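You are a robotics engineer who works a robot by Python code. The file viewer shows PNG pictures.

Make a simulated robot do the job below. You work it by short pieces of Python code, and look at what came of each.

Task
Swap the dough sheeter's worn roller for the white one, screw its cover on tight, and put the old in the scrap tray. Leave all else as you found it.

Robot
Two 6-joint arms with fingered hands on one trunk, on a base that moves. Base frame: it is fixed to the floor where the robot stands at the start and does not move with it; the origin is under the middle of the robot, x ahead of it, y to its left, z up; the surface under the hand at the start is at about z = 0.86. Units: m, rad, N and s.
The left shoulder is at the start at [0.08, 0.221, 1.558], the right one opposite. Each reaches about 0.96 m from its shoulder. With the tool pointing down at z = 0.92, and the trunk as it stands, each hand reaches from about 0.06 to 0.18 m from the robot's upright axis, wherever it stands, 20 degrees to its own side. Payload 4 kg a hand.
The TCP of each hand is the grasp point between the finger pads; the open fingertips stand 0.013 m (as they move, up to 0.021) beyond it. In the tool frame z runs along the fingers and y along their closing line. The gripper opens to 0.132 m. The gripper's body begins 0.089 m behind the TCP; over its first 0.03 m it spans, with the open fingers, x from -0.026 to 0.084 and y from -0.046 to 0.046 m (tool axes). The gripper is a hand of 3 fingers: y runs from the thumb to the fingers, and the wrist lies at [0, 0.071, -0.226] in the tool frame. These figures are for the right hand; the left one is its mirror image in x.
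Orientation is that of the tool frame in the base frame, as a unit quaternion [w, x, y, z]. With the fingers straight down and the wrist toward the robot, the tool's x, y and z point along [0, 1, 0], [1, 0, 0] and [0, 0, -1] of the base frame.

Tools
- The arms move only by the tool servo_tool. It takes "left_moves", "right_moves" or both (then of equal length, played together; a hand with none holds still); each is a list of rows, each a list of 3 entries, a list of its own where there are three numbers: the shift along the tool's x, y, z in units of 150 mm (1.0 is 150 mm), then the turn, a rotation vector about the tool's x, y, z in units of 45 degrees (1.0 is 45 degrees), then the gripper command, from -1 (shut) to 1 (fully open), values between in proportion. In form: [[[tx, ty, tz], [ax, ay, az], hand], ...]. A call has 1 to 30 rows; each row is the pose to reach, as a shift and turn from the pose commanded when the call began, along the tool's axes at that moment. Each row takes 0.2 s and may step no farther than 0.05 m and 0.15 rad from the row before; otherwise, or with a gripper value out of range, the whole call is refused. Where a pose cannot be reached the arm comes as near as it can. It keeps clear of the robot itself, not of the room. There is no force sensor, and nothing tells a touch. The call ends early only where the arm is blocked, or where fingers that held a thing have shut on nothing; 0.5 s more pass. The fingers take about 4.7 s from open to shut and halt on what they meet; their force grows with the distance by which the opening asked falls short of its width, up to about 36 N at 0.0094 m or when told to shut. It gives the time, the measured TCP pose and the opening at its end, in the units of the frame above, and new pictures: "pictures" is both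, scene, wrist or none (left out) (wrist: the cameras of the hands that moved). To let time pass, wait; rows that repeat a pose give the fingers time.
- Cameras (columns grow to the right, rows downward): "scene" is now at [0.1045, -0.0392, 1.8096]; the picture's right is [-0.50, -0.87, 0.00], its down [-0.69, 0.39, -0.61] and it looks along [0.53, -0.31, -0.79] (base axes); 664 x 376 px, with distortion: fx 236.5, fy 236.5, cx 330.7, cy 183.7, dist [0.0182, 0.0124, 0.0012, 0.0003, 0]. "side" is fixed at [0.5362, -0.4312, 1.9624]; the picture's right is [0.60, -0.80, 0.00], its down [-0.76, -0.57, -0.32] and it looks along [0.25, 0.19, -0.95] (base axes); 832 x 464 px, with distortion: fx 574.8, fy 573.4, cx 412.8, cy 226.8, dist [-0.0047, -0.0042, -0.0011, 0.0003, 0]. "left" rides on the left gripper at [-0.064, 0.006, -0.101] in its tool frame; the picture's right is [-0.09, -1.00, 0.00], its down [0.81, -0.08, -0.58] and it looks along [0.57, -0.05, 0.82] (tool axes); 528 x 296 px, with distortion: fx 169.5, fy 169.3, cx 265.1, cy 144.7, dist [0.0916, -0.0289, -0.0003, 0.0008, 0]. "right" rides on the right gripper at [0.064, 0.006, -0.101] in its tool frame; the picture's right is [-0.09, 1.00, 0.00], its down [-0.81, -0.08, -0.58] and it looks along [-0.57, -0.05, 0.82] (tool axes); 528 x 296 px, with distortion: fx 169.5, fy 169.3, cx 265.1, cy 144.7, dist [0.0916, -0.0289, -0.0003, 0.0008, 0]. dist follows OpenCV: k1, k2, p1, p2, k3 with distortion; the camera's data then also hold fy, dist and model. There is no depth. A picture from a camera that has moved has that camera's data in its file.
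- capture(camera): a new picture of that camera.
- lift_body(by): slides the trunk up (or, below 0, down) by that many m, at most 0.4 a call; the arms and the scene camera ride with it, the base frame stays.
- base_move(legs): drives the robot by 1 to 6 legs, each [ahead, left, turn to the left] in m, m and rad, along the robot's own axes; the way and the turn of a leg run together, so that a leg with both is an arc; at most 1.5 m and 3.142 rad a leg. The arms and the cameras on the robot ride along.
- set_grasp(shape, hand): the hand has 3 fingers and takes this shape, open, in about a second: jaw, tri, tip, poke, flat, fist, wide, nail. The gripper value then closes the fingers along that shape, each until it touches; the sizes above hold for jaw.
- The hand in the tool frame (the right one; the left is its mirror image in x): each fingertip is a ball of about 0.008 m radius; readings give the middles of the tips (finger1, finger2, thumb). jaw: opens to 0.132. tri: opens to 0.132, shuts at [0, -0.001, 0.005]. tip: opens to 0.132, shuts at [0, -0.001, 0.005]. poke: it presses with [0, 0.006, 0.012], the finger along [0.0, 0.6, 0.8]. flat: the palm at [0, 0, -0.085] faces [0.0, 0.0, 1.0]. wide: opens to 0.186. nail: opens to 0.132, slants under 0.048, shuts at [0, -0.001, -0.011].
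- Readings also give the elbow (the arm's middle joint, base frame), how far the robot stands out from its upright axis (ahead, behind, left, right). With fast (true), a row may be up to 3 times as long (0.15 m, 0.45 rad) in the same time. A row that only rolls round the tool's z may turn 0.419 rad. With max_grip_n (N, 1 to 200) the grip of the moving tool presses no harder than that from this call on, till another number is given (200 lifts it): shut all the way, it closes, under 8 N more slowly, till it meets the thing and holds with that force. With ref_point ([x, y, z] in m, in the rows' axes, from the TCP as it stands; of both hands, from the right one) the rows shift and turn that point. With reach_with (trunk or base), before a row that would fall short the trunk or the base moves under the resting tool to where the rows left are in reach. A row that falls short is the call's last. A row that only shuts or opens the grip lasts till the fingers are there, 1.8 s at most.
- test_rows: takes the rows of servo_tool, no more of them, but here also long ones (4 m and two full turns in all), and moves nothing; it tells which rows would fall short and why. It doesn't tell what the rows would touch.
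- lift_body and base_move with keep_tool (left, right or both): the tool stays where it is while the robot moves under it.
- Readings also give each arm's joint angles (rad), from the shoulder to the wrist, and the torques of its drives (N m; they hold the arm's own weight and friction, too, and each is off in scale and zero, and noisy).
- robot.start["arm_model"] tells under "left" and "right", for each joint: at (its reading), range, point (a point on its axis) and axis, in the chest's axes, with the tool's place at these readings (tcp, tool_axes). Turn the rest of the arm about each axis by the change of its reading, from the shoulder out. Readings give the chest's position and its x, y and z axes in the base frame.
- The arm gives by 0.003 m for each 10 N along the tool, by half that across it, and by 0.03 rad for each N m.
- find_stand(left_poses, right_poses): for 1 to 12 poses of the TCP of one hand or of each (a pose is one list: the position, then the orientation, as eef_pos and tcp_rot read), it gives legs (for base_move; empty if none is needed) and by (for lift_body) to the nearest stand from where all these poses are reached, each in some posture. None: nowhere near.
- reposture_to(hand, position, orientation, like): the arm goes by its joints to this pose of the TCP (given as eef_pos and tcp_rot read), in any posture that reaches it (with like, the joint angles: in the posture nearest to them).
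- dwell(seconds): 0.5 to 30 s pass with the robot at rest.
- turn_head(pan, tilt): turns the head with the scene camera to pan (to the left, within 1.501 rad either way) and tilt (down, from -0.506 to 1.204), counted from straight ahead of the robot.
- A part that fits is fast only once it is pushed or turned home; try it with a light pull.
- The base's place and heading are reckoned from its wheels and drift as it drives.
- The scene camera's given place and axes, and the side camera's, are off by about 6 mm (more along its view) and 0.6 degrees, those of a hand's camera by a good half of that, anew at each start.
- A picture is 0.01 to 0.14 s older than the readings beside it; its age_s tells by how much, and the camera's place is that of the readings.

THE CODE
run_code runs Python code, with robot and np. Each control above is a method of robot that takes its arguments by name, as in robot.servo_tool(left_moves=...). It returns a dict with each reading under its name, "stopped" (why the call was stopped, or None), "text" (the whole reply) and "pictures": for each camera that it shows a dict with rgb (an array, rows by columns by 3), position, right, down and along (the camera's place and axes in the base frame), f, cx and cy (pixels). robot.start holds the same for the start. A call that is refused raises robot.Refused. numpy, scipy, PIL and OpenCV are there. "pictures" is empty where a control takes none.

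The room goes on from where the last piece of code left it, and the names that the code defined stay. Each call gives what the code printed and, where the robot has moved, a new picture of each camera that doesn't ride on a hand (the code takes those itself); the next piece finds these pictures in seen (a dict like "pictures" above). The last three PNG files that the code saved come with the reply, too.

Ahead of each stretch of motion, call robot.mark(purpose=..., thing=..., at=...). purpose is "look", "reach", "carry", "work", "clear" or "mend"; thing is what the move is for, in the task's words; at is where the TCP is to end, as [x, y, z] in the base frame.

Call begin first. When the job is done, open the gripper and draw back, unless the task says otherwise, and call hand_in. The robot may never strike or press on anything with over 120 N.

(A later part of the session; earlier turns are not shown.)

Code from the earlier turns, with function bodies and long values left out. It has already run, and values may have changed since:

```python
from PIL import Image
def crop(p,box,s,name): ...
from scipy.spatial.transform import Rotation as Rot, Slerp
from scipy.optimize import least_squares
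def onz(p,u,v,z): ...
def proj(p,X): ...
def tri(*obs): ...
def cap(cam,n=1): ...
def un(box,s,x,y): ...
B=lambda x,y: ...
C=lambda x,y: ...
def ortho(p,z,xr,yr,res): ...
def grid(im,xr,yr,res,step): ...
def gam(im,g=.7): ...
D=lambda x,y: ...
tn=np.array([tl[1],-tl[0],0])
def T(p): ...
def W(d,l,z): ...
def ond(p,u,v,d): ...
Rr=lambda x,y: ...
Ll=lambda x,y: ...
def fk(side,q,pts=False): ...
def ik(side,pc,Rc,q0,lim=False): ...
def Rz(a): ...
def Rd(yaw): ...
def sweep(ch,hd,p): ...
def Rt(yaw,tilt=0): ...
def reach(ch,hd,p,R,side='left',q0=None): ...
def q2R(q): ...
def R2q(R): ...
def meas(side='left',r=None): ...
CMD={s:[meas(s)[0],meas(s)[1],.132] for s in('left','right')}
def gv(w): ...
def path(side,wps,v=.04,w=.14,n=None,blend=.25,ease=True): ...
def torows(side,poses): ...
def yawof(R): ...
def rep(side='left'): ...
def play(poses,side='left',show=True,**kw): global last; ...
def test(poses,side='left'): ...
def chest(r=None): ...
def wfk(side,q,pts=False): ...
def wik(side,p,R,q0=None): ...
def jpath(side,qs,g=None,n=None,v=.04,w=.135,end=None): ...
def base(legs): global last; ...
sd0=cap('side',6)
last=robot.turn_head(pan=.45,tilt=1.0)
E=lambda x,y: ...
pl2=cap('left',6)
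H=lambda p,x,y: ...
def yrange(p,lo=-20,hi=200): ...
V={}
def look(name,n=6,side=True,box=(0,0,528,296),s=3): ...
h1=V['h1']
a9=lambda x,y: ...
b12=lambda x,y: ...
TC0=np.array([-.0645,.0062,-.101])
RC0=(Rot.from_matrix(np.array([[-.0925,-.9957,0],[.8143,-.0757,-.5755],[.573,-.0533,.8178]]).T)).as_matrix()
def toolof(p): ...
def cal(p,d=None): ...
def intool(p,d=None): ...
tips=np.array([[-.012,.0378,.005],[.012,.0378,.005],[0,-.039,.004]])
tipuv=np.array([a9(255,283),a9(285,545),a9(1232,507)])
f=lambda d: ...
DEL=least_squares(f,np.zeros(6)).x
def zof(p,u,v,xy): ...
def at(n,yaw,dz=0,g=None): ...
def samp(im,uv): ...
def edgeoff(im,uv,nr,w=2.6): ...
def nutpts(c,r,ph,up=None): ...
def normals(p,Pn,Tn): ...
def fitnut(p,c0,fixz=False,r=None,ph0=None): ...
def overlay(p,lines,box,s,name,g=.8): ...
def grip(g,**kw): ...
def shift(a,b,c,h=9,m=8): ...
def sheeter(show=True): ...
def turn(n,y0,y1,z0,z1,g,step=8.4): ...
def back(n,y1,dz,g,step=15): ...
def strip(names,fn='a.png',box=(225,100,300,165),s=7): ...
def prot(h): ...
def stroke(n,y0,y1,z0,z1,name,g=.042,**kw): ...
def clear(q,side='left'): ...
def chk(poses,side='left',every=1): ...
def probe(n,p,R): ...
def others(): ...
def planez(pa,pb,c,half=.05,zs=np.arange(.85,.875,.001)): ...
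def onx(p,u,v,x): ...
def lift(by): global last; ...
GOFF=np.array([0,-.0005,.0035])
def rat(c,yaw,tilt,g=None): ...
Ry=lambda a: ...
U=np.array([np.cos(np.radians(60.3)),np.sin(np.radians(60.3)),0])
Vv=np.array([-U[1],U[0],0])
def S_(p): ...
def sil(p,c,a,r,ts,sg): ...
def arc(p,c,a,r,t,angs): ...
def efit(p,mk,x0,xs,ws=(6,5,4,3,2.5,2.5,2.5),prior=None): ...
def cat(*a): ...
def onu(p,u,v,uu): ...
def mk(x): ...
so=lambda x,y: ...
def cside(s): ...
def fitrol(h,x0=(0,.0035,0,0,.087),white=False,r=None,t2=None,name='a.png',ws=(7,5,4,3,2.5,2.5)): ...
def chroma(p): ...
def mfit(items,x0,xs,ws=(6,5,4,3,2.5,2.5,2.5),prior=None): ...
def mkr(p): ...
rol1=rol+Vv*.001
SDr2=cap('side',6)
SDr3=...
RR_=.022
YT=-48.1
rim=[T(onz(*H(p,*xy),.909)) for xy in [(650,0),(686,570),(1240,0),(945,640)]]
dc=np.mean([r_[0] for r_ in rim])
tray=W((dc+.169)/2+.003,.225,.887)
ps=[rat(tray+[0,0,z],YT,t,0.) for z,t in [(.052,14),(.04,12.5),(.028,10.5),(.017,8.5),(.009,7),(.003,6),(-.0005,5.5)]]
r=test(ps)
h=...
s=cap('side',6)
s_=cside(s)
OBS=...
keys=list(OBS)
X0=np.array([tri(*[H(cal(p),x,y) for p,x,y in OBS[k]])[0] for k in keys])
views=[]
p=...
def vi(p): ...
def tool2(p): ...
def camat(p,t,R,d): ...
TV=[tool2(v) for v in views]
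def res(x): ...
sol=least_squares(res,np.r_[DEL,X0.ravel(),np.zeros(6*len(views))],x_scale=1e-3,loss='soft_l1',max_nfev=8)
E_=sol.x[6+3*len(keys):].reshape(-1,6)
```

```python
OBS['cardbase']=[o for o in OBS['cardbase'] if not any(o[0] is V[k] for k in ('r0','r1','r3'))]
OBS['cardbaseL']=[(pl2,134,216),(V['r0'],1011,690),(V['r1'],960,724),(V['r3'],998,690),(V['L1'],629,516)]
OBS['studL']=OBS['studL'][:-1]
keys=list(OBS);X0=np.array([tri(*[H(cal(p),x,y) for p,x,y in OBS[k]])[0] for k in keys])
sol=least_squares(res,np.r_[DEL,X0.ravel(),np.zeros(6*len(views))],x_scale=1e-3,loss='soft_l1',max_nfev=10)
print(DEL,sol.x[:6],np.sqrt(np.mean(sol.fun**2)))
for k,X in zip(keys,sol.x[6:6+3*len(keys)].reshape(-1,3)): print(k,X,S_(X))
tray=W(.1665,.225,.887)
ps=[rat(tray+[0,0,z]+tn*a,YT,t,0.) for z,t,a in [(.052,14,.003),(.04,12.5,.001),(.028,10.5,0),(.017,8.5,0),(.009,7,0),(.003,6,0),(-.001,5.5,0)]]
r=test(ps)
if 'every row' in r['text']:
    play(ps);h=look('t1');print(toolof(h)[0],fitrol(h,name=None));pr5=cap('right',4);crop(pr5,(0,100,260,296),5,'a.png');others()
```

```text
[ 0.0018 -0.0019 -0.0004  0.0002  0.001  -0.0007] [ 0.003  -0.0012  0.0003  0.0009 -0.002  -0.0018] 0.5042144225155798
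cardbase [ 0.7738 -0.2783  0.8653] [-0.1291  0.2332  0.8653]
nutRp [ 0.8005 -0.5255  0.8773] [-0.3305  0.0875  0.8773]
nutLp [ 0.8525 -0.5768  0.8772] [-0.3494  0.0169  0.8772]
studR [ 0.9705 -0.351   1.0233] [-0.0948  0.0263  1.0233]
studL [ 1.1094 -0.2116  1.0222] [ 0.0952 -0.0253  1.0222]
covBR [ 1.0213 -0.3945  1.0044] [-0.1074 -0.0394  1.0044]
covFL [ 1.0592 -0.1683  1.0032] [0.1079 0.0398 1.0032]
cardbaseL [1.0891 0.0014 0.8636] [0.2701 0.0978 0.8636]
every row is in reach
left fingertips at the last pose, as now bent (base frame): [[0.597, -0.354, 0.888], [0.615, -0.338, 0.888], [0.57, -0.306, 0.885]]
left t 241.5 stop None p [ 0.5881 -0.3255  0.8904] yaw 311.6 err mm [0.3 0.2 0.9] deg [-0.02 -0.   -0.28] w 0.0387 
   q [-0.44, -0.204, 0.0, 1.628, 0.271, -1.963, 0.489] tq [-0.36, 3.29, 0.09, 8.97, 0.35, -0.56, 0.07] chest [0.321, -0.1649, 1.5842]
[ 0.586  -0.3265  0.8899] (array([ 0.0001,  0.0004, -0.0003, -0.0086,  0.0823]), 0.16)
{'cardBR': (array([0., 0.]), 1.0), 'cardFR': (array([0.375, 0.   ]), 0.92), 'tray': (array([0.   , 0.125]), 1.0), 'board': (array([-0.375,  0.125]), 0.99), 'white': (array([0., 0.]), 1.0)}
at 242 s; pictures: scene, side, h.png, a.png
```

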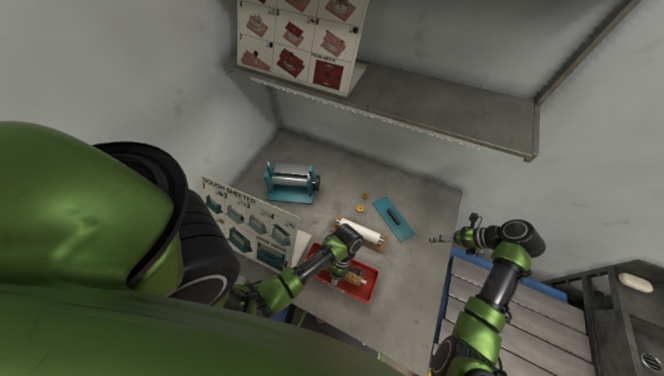

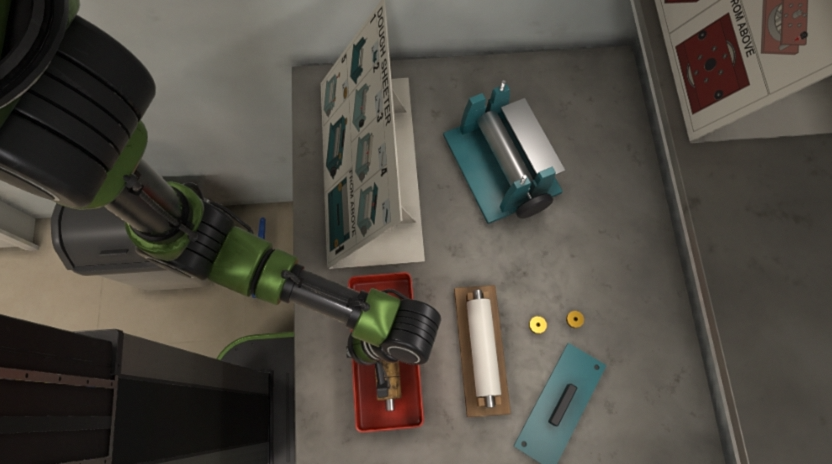

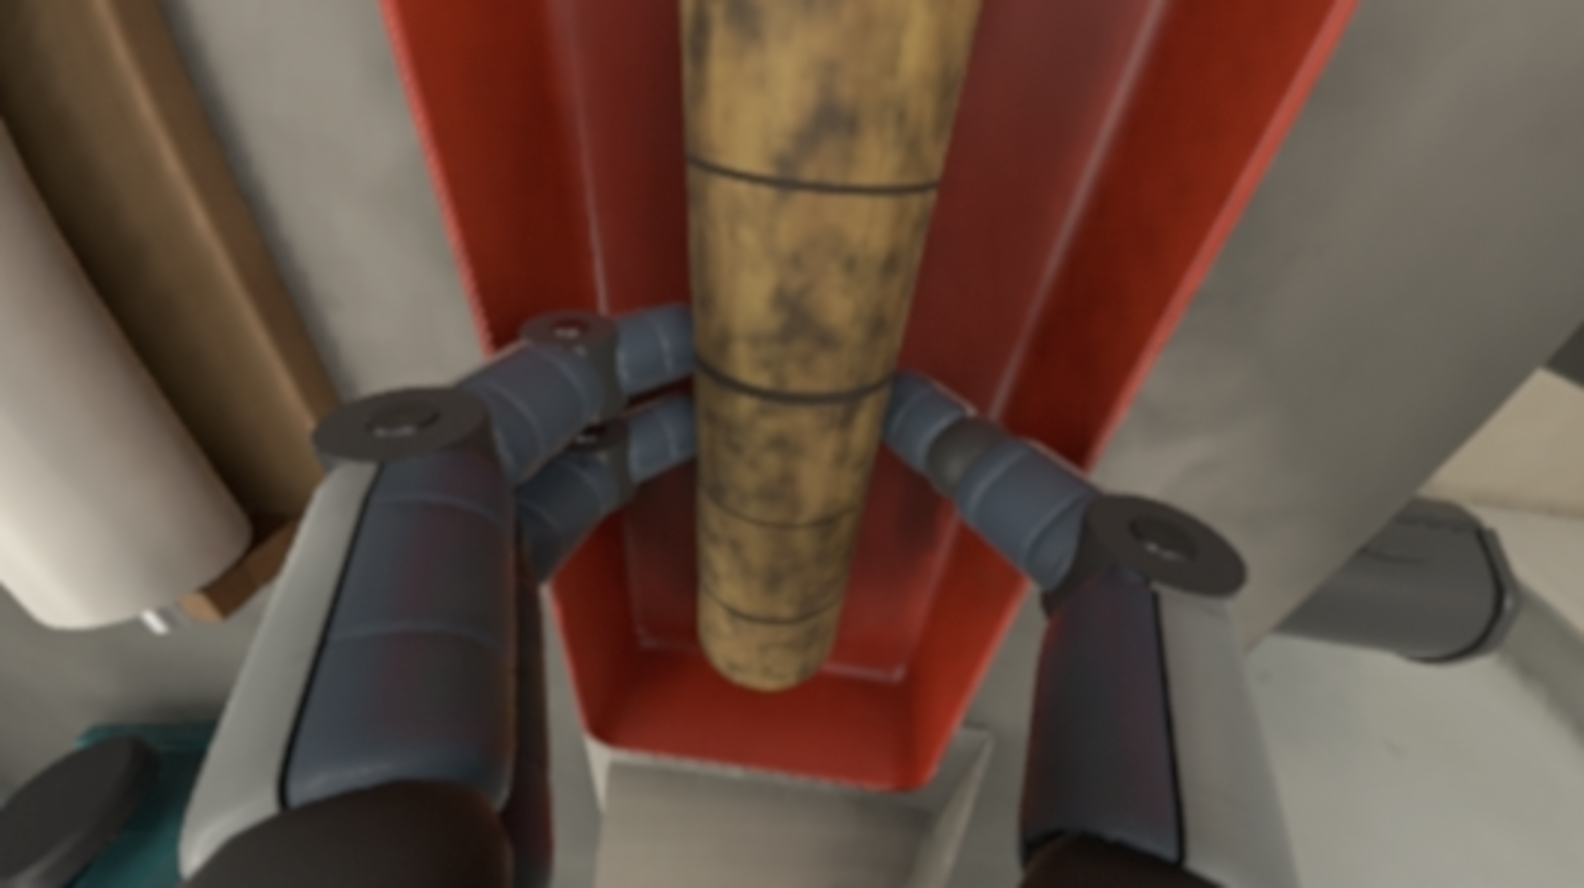

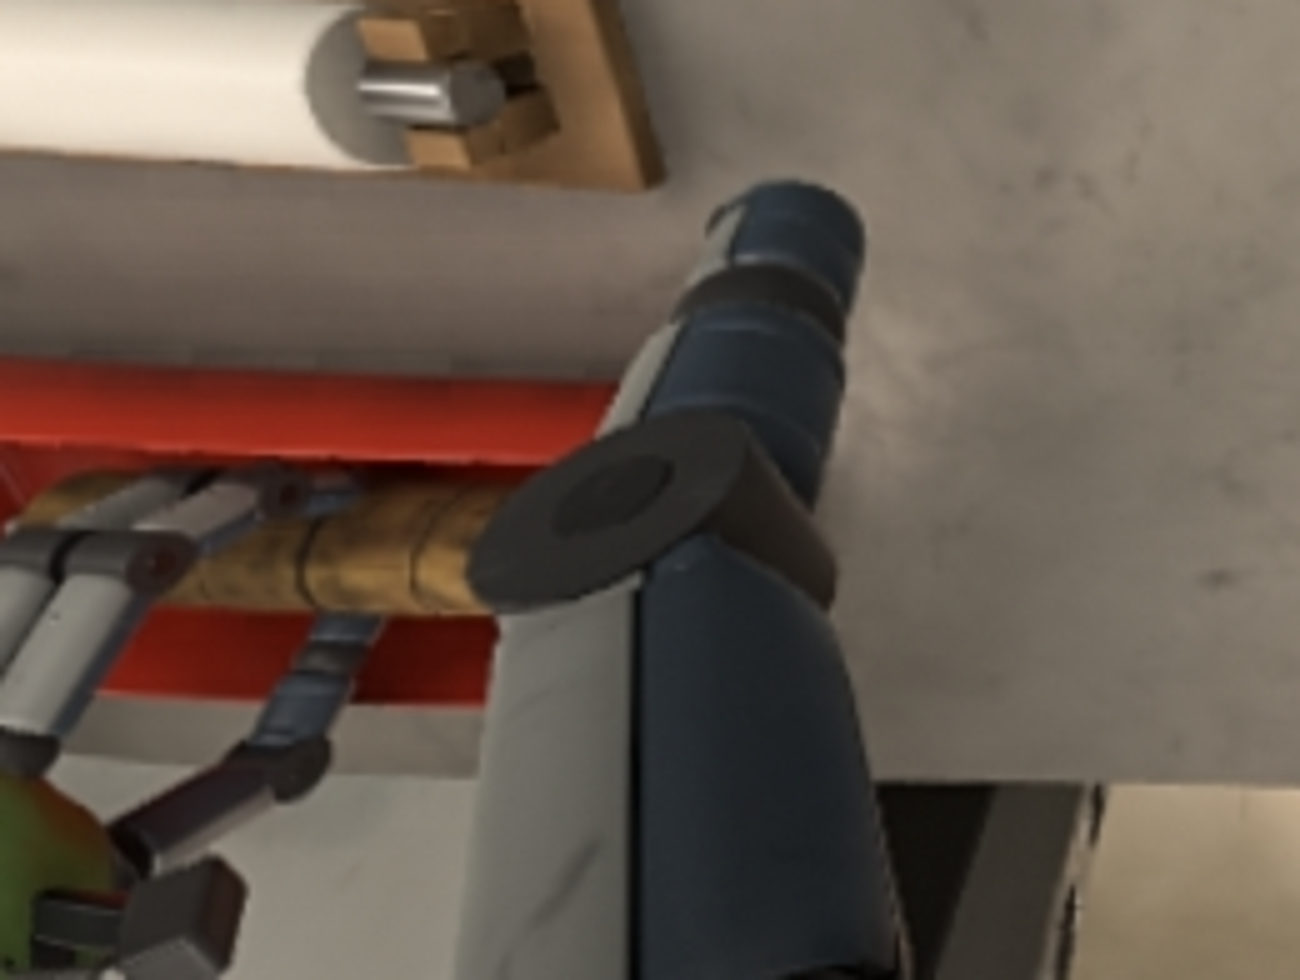

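```python
DEL_OLD=DEL.copy();DEL=sol.x[:6].copy()
s_=cside(sd0);wa=onz(s_,*un((335,260),6,858,180),.905);wb=onz(s_,*un((335,260),6,933,883),.905)
wc=(wa+wb)/2-tn*.002;wyaw=np.degrees(np.arctan2(*(wa-wb)[1::-1]))-90;print(T(wc),wyaw,np.linalg.norm(wa-wb))
def mkw(p,t2,end=None):
    def mk(x):
        a=np.array([np.cos(np.radians(x[2]+90)),np.sin(np.radians(x[2]+90)),0]);c=W(x[0],T(wc)[1],x[1])
        return cat(sil(p,c,a,RR_,t2,1),sil(p,c,a,RR_,t2,-1))
    return mk
its=[(cal(V['t0']),mkw(cal(V['t0']),np.linspace(-.05,.03,10))),(cal(V['pR1']),mkw(cal(V['pR1']),np.linspace(.066,.08,6))),(cal(pl2),mkw(cal(pl2),np.linspace(.06,.08,4)))]
xw,e=mfit(its,[T(wc)[0],.903,wyaw],[1e-3,1e-3,1],prior=lambda x:[(x[2]-wyaw)/.2]);print(xw,e)
wc=W(xw[0],T(wc)[1],xw[1])
robot.mark(purpose='clear',thing='worn roller',at=list(map(float,tray+[0,0,.05])))
grip(.048);look('t2',3)
ps=[rat(tray+[0,0,.005]-tn*.0005,YT,6.5,.048),rat(tray+[0,0,.016]-tn*.002,YT,8.5,.048)]
sv=CMD['left'];CMD['left']=list(ps[-1])
ps+=path('left',[rat(tray+[0,0,.068],YT,18,.054),rat(W(.29,.222,.972),wyaw,23,.06),rat(wc+[0,0,.045]-tn*.012,wyaw,19,.06)],v=.027,w=.1,blend=.5);CMD['left']=sv
chk(ps,every=2);r=test(ps)
if 'every row' in r['text'] and abs(xw[1]-.903)<.006:
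    robot.mark(purpose='reach',thing='white roller',at=list(map(float,wc)))
    play(ps);h=look('w0');others()
```

```text
[0.3463 0.2163 0.905 ] -48.972961941482204 0.21059971879324385
[  0.3451   0.8996 -49.0289] 0.36
left t 242.6 stop None p [ 0.588  -0.3251  0.8909] yaw 311.6 err mm [0.2 0.6 1.4] deg [ 0.02 -0.11 -0.27] w 0.0463 
   q [-0.44, -0.204, 0.0, 1.63, 0.271, -1.967, 0.489] tq [-0.26, 2.33, 0.04, 7.9, 0.23, -0.39, 0.01] chest [0.3209, -0.1649, 1.5842]
0 tcp [0.166 0.225 0.896] q [-0.44 -0.21  1.65  0.27 -1.96  0.49] mg 0.04 clr [0.107 0.312 0.428] 
2 tcp [0.165 0.225 0.919] q [-0.47 -0.27  1.77  0.25 -1.96  0.52] mg 0.05 clr [0.109 0.312 0.418] 
4 tcp [0.183 0.225 0.955] q [-0.49 -0.3   1.91  0.2  -1.95  0.54] mg 0.06 clr [0.119 0.303 0.41 ] 
6 tcp [0.227 0.223 0.967] q [-0.44 -0.22  1.88  0.16 -1.96  0.48] mg 0.04 clr [0.122 0.269 0.426] 
8 tcp [0.277 0.222 0.97 ] q [-0.39 -0.12  1.79  0.13 -1.97  0.42] mg 0.04 clr [0.121 0.229 0.443] 
10 tcp [0.322 0.218 0.954] q [-0.34  0.02  1.6   0.13 -1.95  0.37] mg 0.05 clr [0.103 0.192 0.46 ] 
11 tcp [0.332 0.216 0.948] q [-0.34  0.06  1.54  0.13 -1.94  0.36] mg 0.06 clr [0.097 0.184 0.465] 
min clear card,shelf,wall [0.097 0.184 0.41 ]
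every row is in reach
left fingertips at the last pose, as now bent (base frame): [[0.703, -0.488, 0.954], [0.721, -0.472, 0.954], [0.672, -0.434, 0.935]]
left t 245.7 stop None p [ 0.6892 -0.4565  0.9493] yaw 311.0 err mm [-1.9 -0.8  1.2] deg [0.1  0.27 0.01] w 0.059 
   q [-0.339, 0.049, 0.0, 1.557, 0.133, -1.95, 0.368] tq [-0.9, 6.39, 0.08, 9.0, 0.03, -0.14, 0.05] chest [0.321, -0.1652, 1.5842]
{'cardBR': (array([0., 0.]), 1.0), 'cardFR': (array([7.5 , 4.75]), 0.52), 'tray': (array([0.   , 0.125]), 1.0), 'board': (array([-0.375,  0.125]), 0.99), 'white': (array([0., 0.]), 1.0)}
at 246 s; pictures: scene, side, h.png
```

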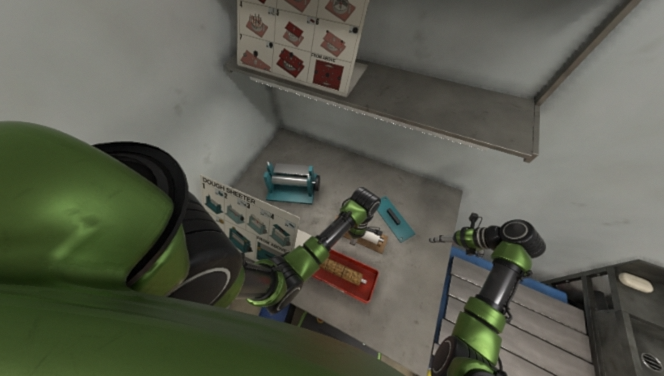

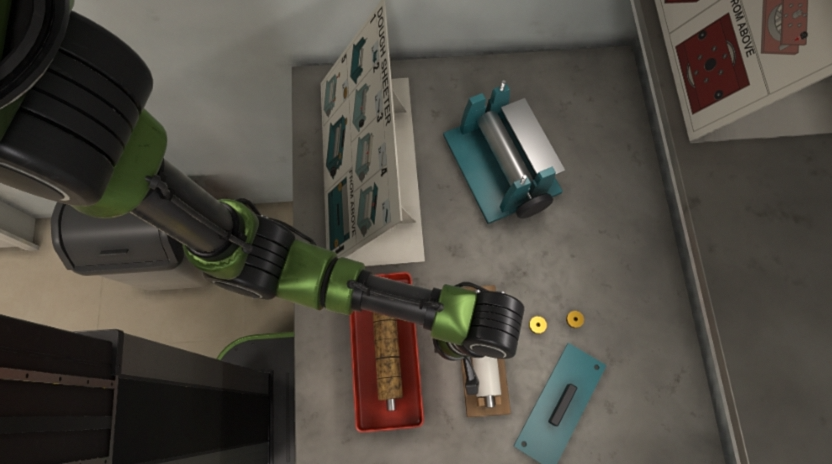

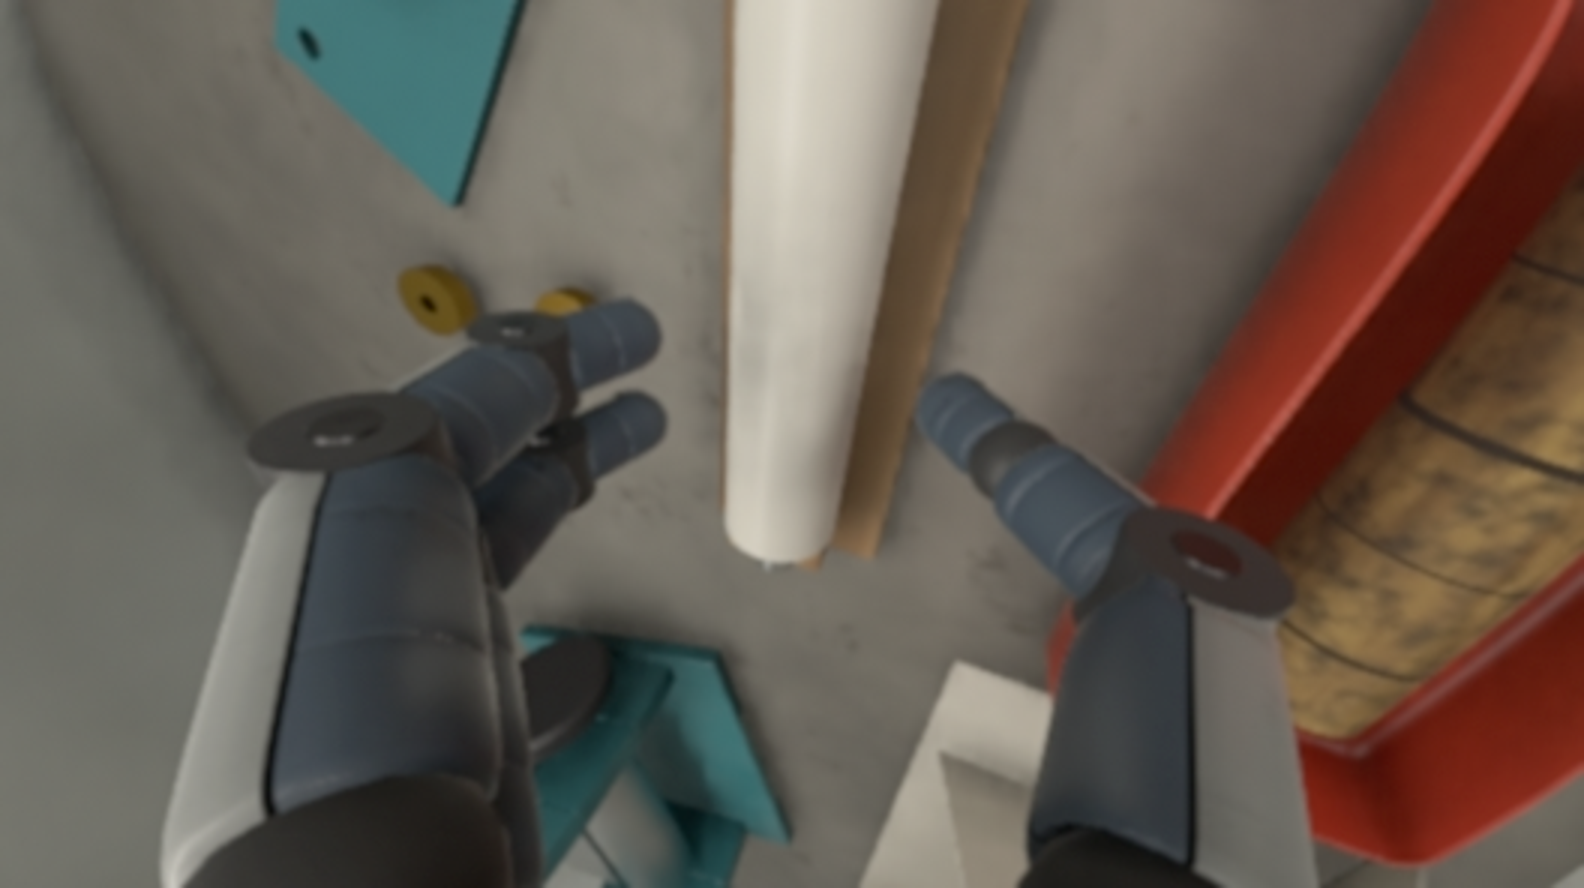

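```python
def mkw2(p,t2,end):
    def mk(x):
        a=np.array([np.cos(np.radians(x[2]+90)),np.sin(np.radians(x[2]+90)),0]);c=W(x[0],T(wc)[1],x[1])
        o=[sil(p,c,a,x[4],t2,1),sil(p,c,a,x[4],t2,-1)]+([arc(p,c,a,x[4],x[3],np.array(end))] if end else [])
        return cat(*o)
    return mk
def cal2(p): return camat(p,*tool2(p),DEL)
its=[(cal2(V[k]),mkw2(cal2(V[k]),t2,en)) for k,t2,en in [('t0',np.linspace(-.05,.03,10),None),('pR1',np.linspace(.066,.08,6),None),('w0',np.linspace(-.06,.07,14),[-50,-40,-30,30,40,50])]]
xw,e=mfit(its,[T(wc)[0],.9,wyaw,.086,.022],[1e-3,1e-3,1,1e-3,1e-3]);print(xw,e)
print('old in hand',fitrol(V['r3'],name=None),fitrol(V['r2'],name=None))
print(tool2(h)[0]-CMD['left'][0])
wc2=W(xw[0],T(wc)[1]+(xw[3]-.086),xw[1]-.0005)-(tool2(h)[0]-CMD['left'][0])*.5;print(T(wc2))
if np.linalg.norm(wc2-wc)<.006:
    ps=path('left',[rat(wc2,xw[2],13,.056)],v=.012,w=.05);chk(ps,every=9);play(ps);h=look('w1');print(fitrol(h,white=True))
```

```text
[  0.3453   0.9008 -49.0005   0.084    0.022 ] 0.26
old in hand (array([ 0.0007,  0.0037, -0.0075, -0.0048,  0.0861]), 0.23) (array([ 0.0005,  0.0029, -0.001 , -0.0293,  0.0829]), 0.2)
[-0.0016 -0.0005  0.0004]
[0.3456 0.2151 0.9001]
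0 tcp [0.334 0.216 0.943] q [-0.33  0.07  1.51  0.13 -1.94  0.36] mg 0.07 clr [0.095 0.184 0.466] 
4 tcp [0.345 0.215 0.904] q [-0.31  0.18  1.25  0.15 -1.89  0.32] mg 0.12 clr [0.085 0.192 0.477] 
min clear card,shelf,wall [0.085 0.184 0.466]
left t 247.2 stop None p [ 0.6988 -0.4666  0.9049] yaw 311.2 err mm [ 0.2 -0.4  1.3] deg [-0.04  0.09  0.24] w 0.0572 
   q [-0.311, 0.169, 0.0, 1.278, 0.15, -1.895, 0.328] tq [0.06, 8.35, 0.22, 7.82, 0.12, -0.23, -0.02] chest [0.3197, -0.1652, 1.584]
(array([-0.0003,  0.0042,  0.0018, -0.0062,  0.0858]), 0.09)
at 247 s; pictures: scene, side, h.png, a.png
```

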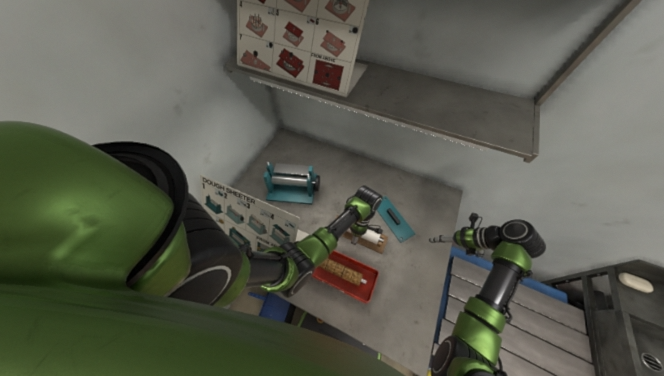

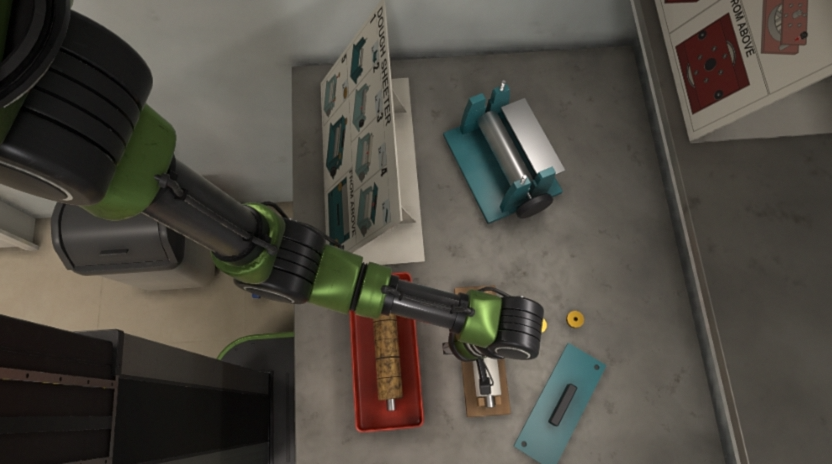

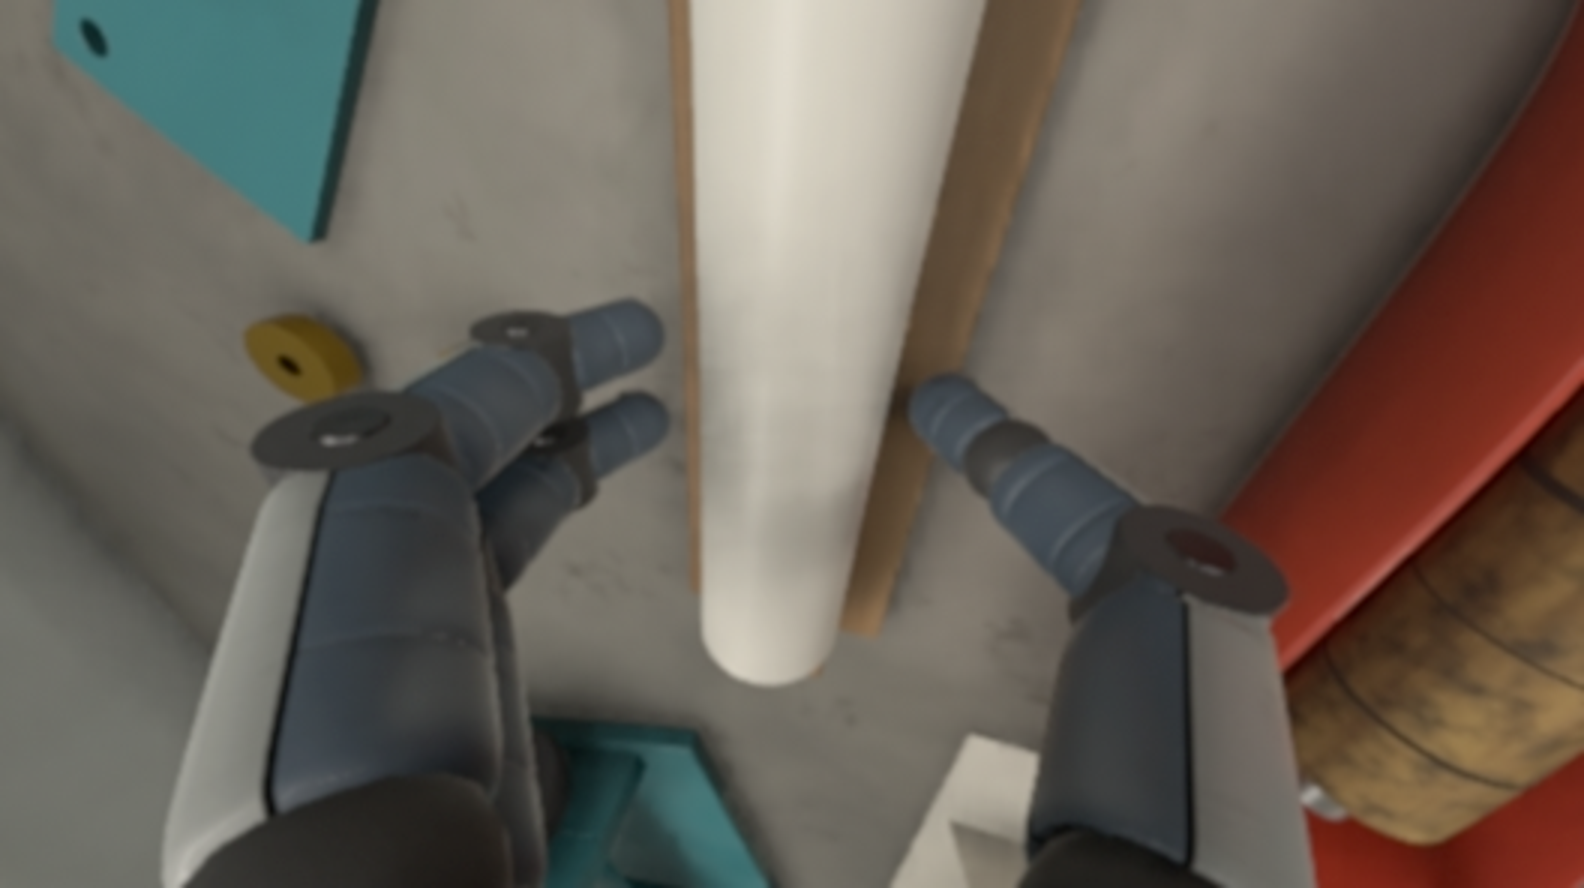

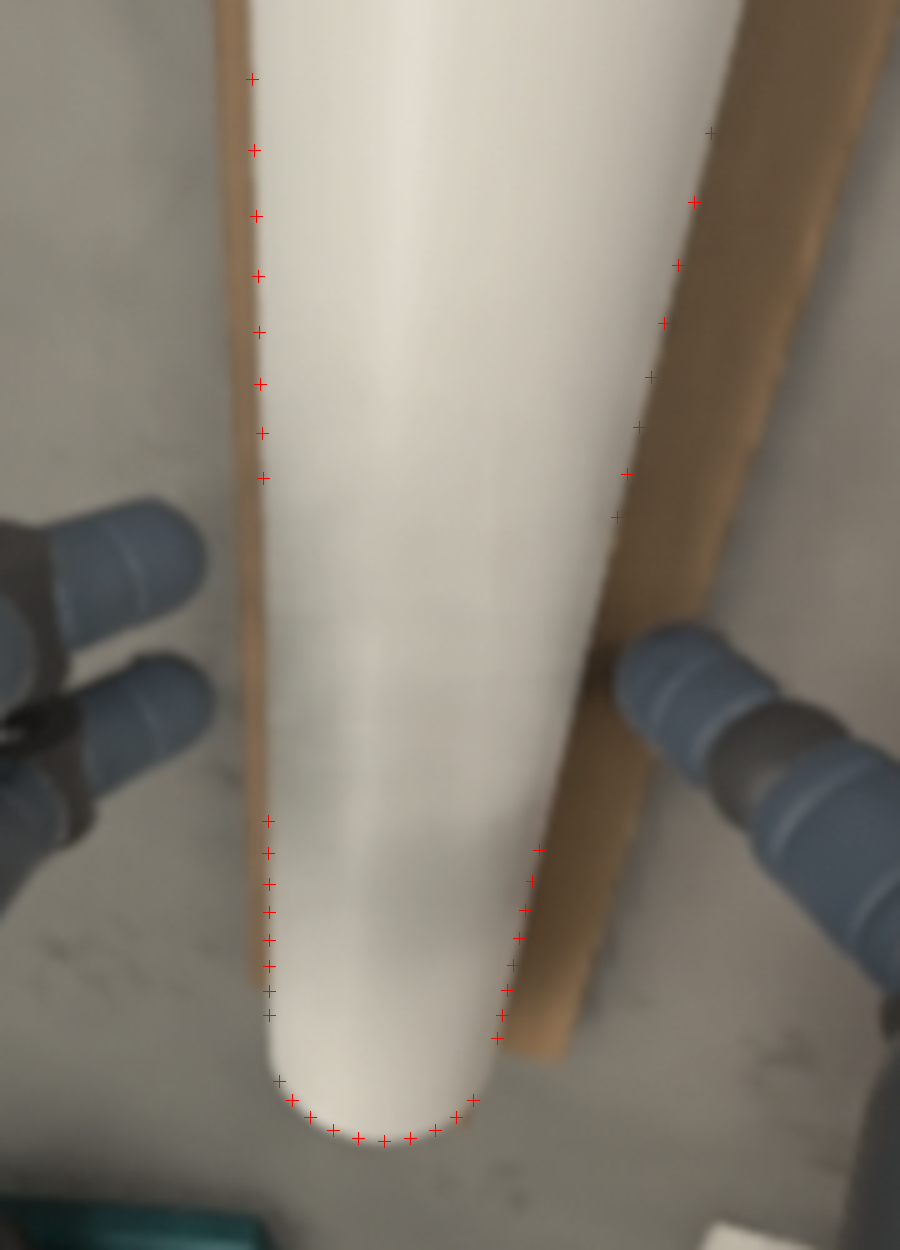

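```python
robot.mark(purpose='carry',thing='white roller',at=list(map(float,rol1)))
grip(0.);h=look('w2',3);print(fitrol(h,white=True,name=None),last['left_fingertips'])
wy=xw[2]
ps=[rat(wc2+[0,0,z],wy,t,0.) for z,t in [(.004,13),(.012,14),(.024,16)]]
sv=CMD['left'];CMD['left']=list(ps[-1])
ps+=path('left',[rat(wc2+[0,0,.07],wy,25),rat(W(.40,.36,1.066),-40,40),rat(rol1+[0,0,.1]-U*.008,-29.7,39),rat(rol1+[0,0,.07],-29.7,33.5)],v=.028,w=.1,blend=.4);CMD['left']=sv
ps+=[rat(rol1+[0,0,.06],-29.7,31.5,0.),rat(rol1+[0,0,.053],-29.7,30,0.)]
chk(ps,every=3);r=test(ps)
if 'every row' in r['text'] and last['left_grip_width']>.033:
    play(ps);h=look('w3');print(fitrol(h,white=True,name=None),toolof(h)[0],toolof(V['r3'])[0]);SDw3=cap('side',6);others()
    Image.fromarray(np.hstack([np.array(Image.fromarray(gam(s['rgb'])).crop((480,110,570,215)).resize((810,945),Image.BICUBIC)) for s in (SDr3,SDw3)])).save('a.png')
```

```text
left t 249.1 stop None p [ 0.6985 -0.4653  0.9039] yaw 311.0 err mm [-0.1  0.9  0.3] deg [ 0.05  0.22 -0.02] w 0.0391 
   q [-0.311, 0.171, 0.0, 1.276, 0.15, -1.894, 0.328] tq [0.25, 9.19, 0.22, 9.63, -0.09, -0.29, -0.03] chest [0.3198, -0.1652, 1.584]
(array([ 0.0003,  0.0035,  0.0011, -0.0057,  0.0861]), 0.09) [[-0.0122, 0.0275, 0.0051], [0.011, 0.0271, 0.0049], [0.0, -0.0269, 0.0032]]
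0 tcp [0.345 0.215 0.908] q [-0.31  0.18  1.27  0.15 -1.9   0.32] mg 0.11 clr [0.085 0.189 0.478] 
3 tcp [0.345 0.215 0.941] q [-0.32  0.1   1.47  0.12 -1.92  0.35] mg 0.08 clr [0.093 0.179 0.47 ] 
6 tcp [0.359 0.254 0.999] q [-0.26 -0.01  1.75  0.06 -1.93  0.31] mg 0.08 clr [0.099 0.172 0.454] 
9 tcp [0.383 0.318 1.042] q [-0.1  -0.03  1.88  0.01 -1.92  0.22] mg 0.08 clr [0.089 0.165 0.447] 
12 tcp [0.403 0.389 1.069] q [ 0.07 -0.01  1.92  0.   -1.91  0.11] mg 0.09 clr [0.076 0.156 0.435] 
15 tcp [0.415 0.469 1.07 ] q [ 0.26  0.06  1.85  0.   -1.92 -0.01] mg 0.09 clr [0.067 0.137 0.361] 
18 tcp [0.428 0.549 1.072] q [ 0.42  0.16  1.73 -0.   -1.9  -0.11] mg 0.10 clr [0.06  0.118 0.287] 
21 tcp [0.431 0.592 1.042] q [ 0.49  0.27  1.52 -0.02 -1.9  -0.16] mg 0.11 clr [0.049 0.099 0.24 ] 
23 tcp [0.431 0.593 1.025] q [ 0.48  0.3   1.43 -0.03 -1.91 -0.15] mg 0.10 clr [0.044 0.093 0.235] 
min clear card,shelf,wall [0.044 0.093 0.235]
every row is in reach
left fingertips at the last pose, as now bent (base frame): [[1.055, -0.304, 1.035], [1.066, -0.283, 1.035], [1.019, -0.27, 1.01]]
left t 255.1 stop None p [ 1.0382 -0.28    1.0256] yaw 330.1 err mm [-0.1  0.6  0.3] deg [-0.23 -0.05 -0.21] w 0.0391 
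   q [0.485, 0.283, 0.0, 1.468, -0.026, -1.916, -0.159] tq [-0.55, 10.78, 0.16, 10.47, 0.0, 0.03, 0.01] chest [0.3237, -0.1642, 1.5847]
(array([0.0001, 0.0014, 0.0042, 0.0151, 0.0849]), 0.19) [ 1.0376 -0.2808  1.0251] [ 1.0389 -0.281   1.0239]
{'cardBR': (array([0., 0.]), 1.0), 'cardFR': (array([0.125, 0.125]), 0.97), 'tray': (array([0., 0.]), 1.0), 'board': (array([-0.125,  0.125]), 0.99), 'white': (array([-8.  , -1.75]), 0.59)}
at 255 s; pictures: scene, side, h.png, a.png
```

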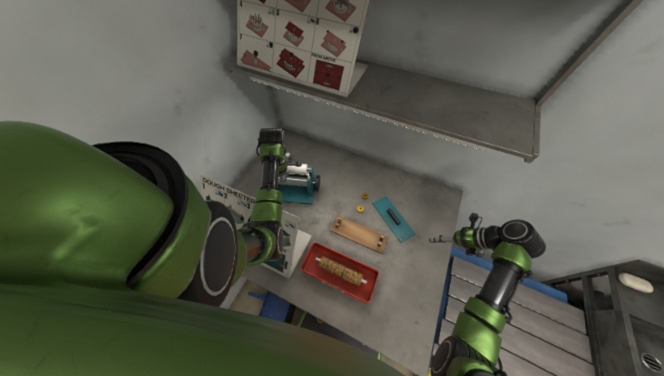

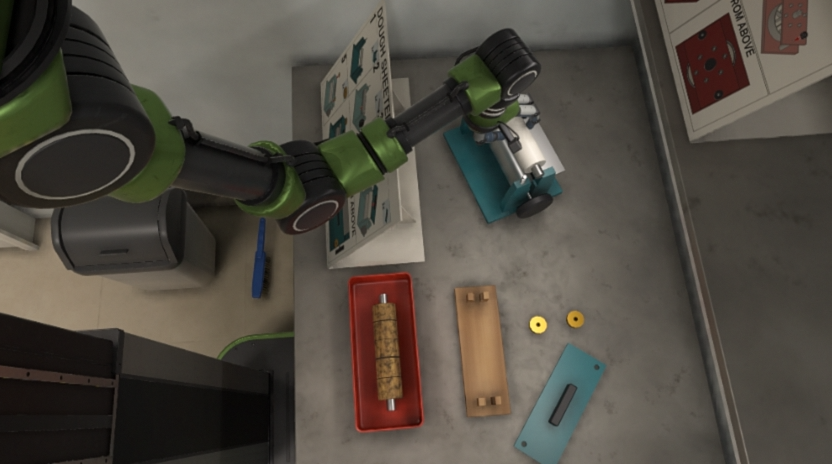

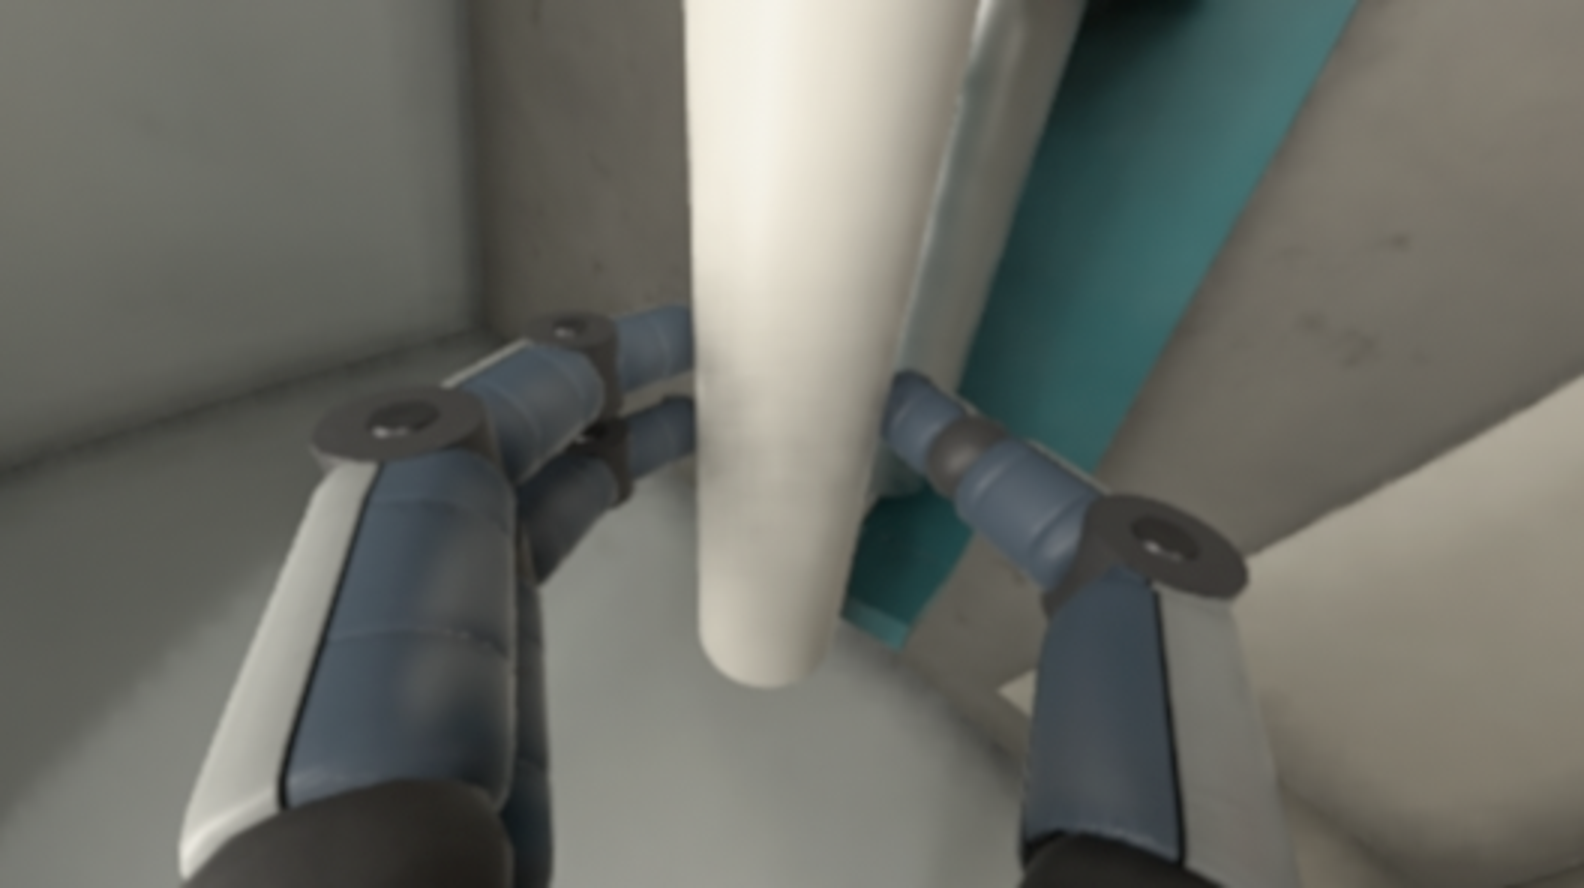

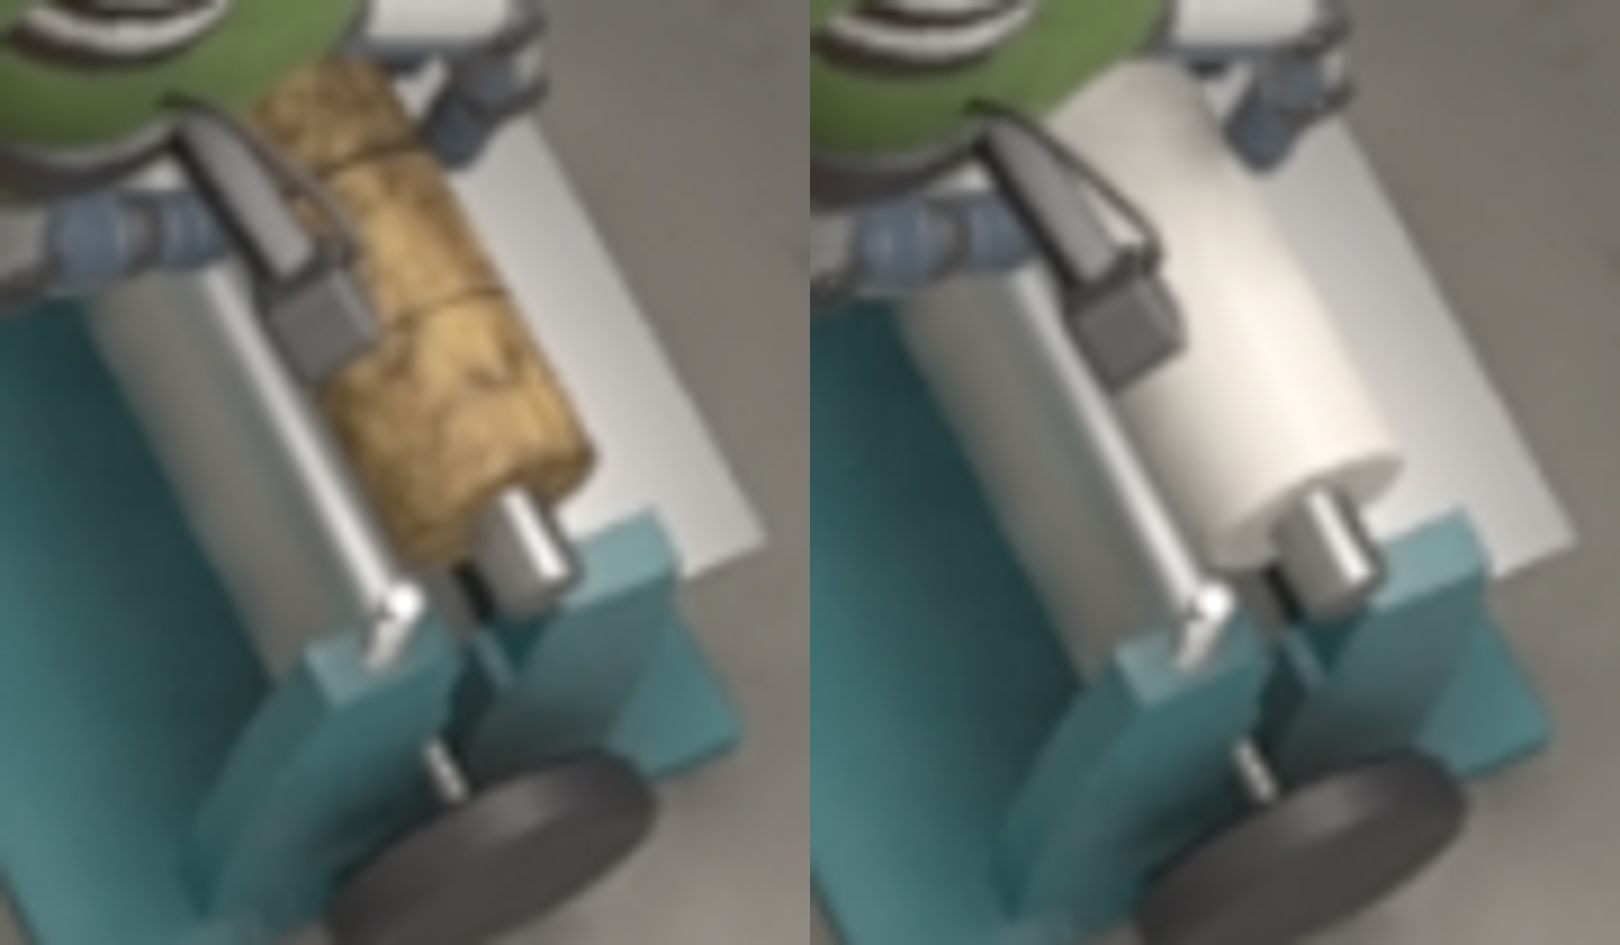

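```python
rol2=rol1-Vv*.0007
play([rat(rol2+[0,0,z],-29.7,t,0.) for z,t in [(.050,29.3),(.046,28.3),(.042,27.4),(.038,26.5)]]);h=look('w4',3);f4=fitrol(h,white=True,name=None);print(f4,toolof(h)[0])
ez=tool2(h)[0][2]-CMD['left'][0][2];print(ez)
if ez<.002 and last['left_joint torques'][3]>8.8 and abs(f4[0][3])<.035:
    play([rat(rol2+[0,0,z],-29.7,t,0.) for z,t in [(.032,25),(.024,23.5),(.016,22.3),(.009,21.5),(.004,21),(.0005,21),(-.001,21)]]);h=look('w5');print(fitrol(h,white=True,name=None),toolof(h)[0]);sheeter();SDw5=cap('side',6)
    Image.fromarray(np.hstack([np.array(Image.fromarray(gam(s['rgb'])).crop((480,110,570,215)).resize((810,945),Image.BICUBIC)) for s in (SDr2,SDw5)])).save('a.png')
```

```text
left t 256.4 stop None p [ 1.0385 -0.2808  1.0101] yaw 330.2 err mm [-0.6  0.2 -0.3] deg [ 0.02  0.26 -0.14] w 0.0391 
   q [0.48, 0.326, 0.0, 1.368, -0.035, -1.929, -0.154] tq [-0.09, 11.89, 0.21, 9.98, 0.04, -0.09, 0.03] chest [0.3237, -0.1642, 1.5847]
(array([ 0.0003,  0.0032, -0.0002, -0.0163,  0.084 ]), 0.15) [ 1.0384 -0.2799  1.0112]
0.00031050066865345727
left t 258.1 stop None p [ 1.0391 -0.282   0.972 ] yaw 330.2 err mm [-0.3 -0.8  0.6] deg [-0.16 -0.05 -0.09] w 0.0391 
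   q [0.475, 0.401, 0.0, 1.155, -0.045, -1.88, -0.147] tq [-0.39, 11.63, 0.11, 9.62, -0.07, -0.01, 0.02] chest [0.3233, -0.1641, 1.5847]
(array([ 0.0002,  0.0037,  0.0019, -0.0179,  0.0853]), 0.11) [ 1.0391 -0.2801  0.9721]
sheeter shift mm {'FR': (array([-1.4, -1.3]), 0.84), 'BR': (array([0., 0.]), 1.0), 'FL': (array([20.1, -6.4]), 0.44)}
at 258 s; pictures: scene, side, h.png, a.png
```

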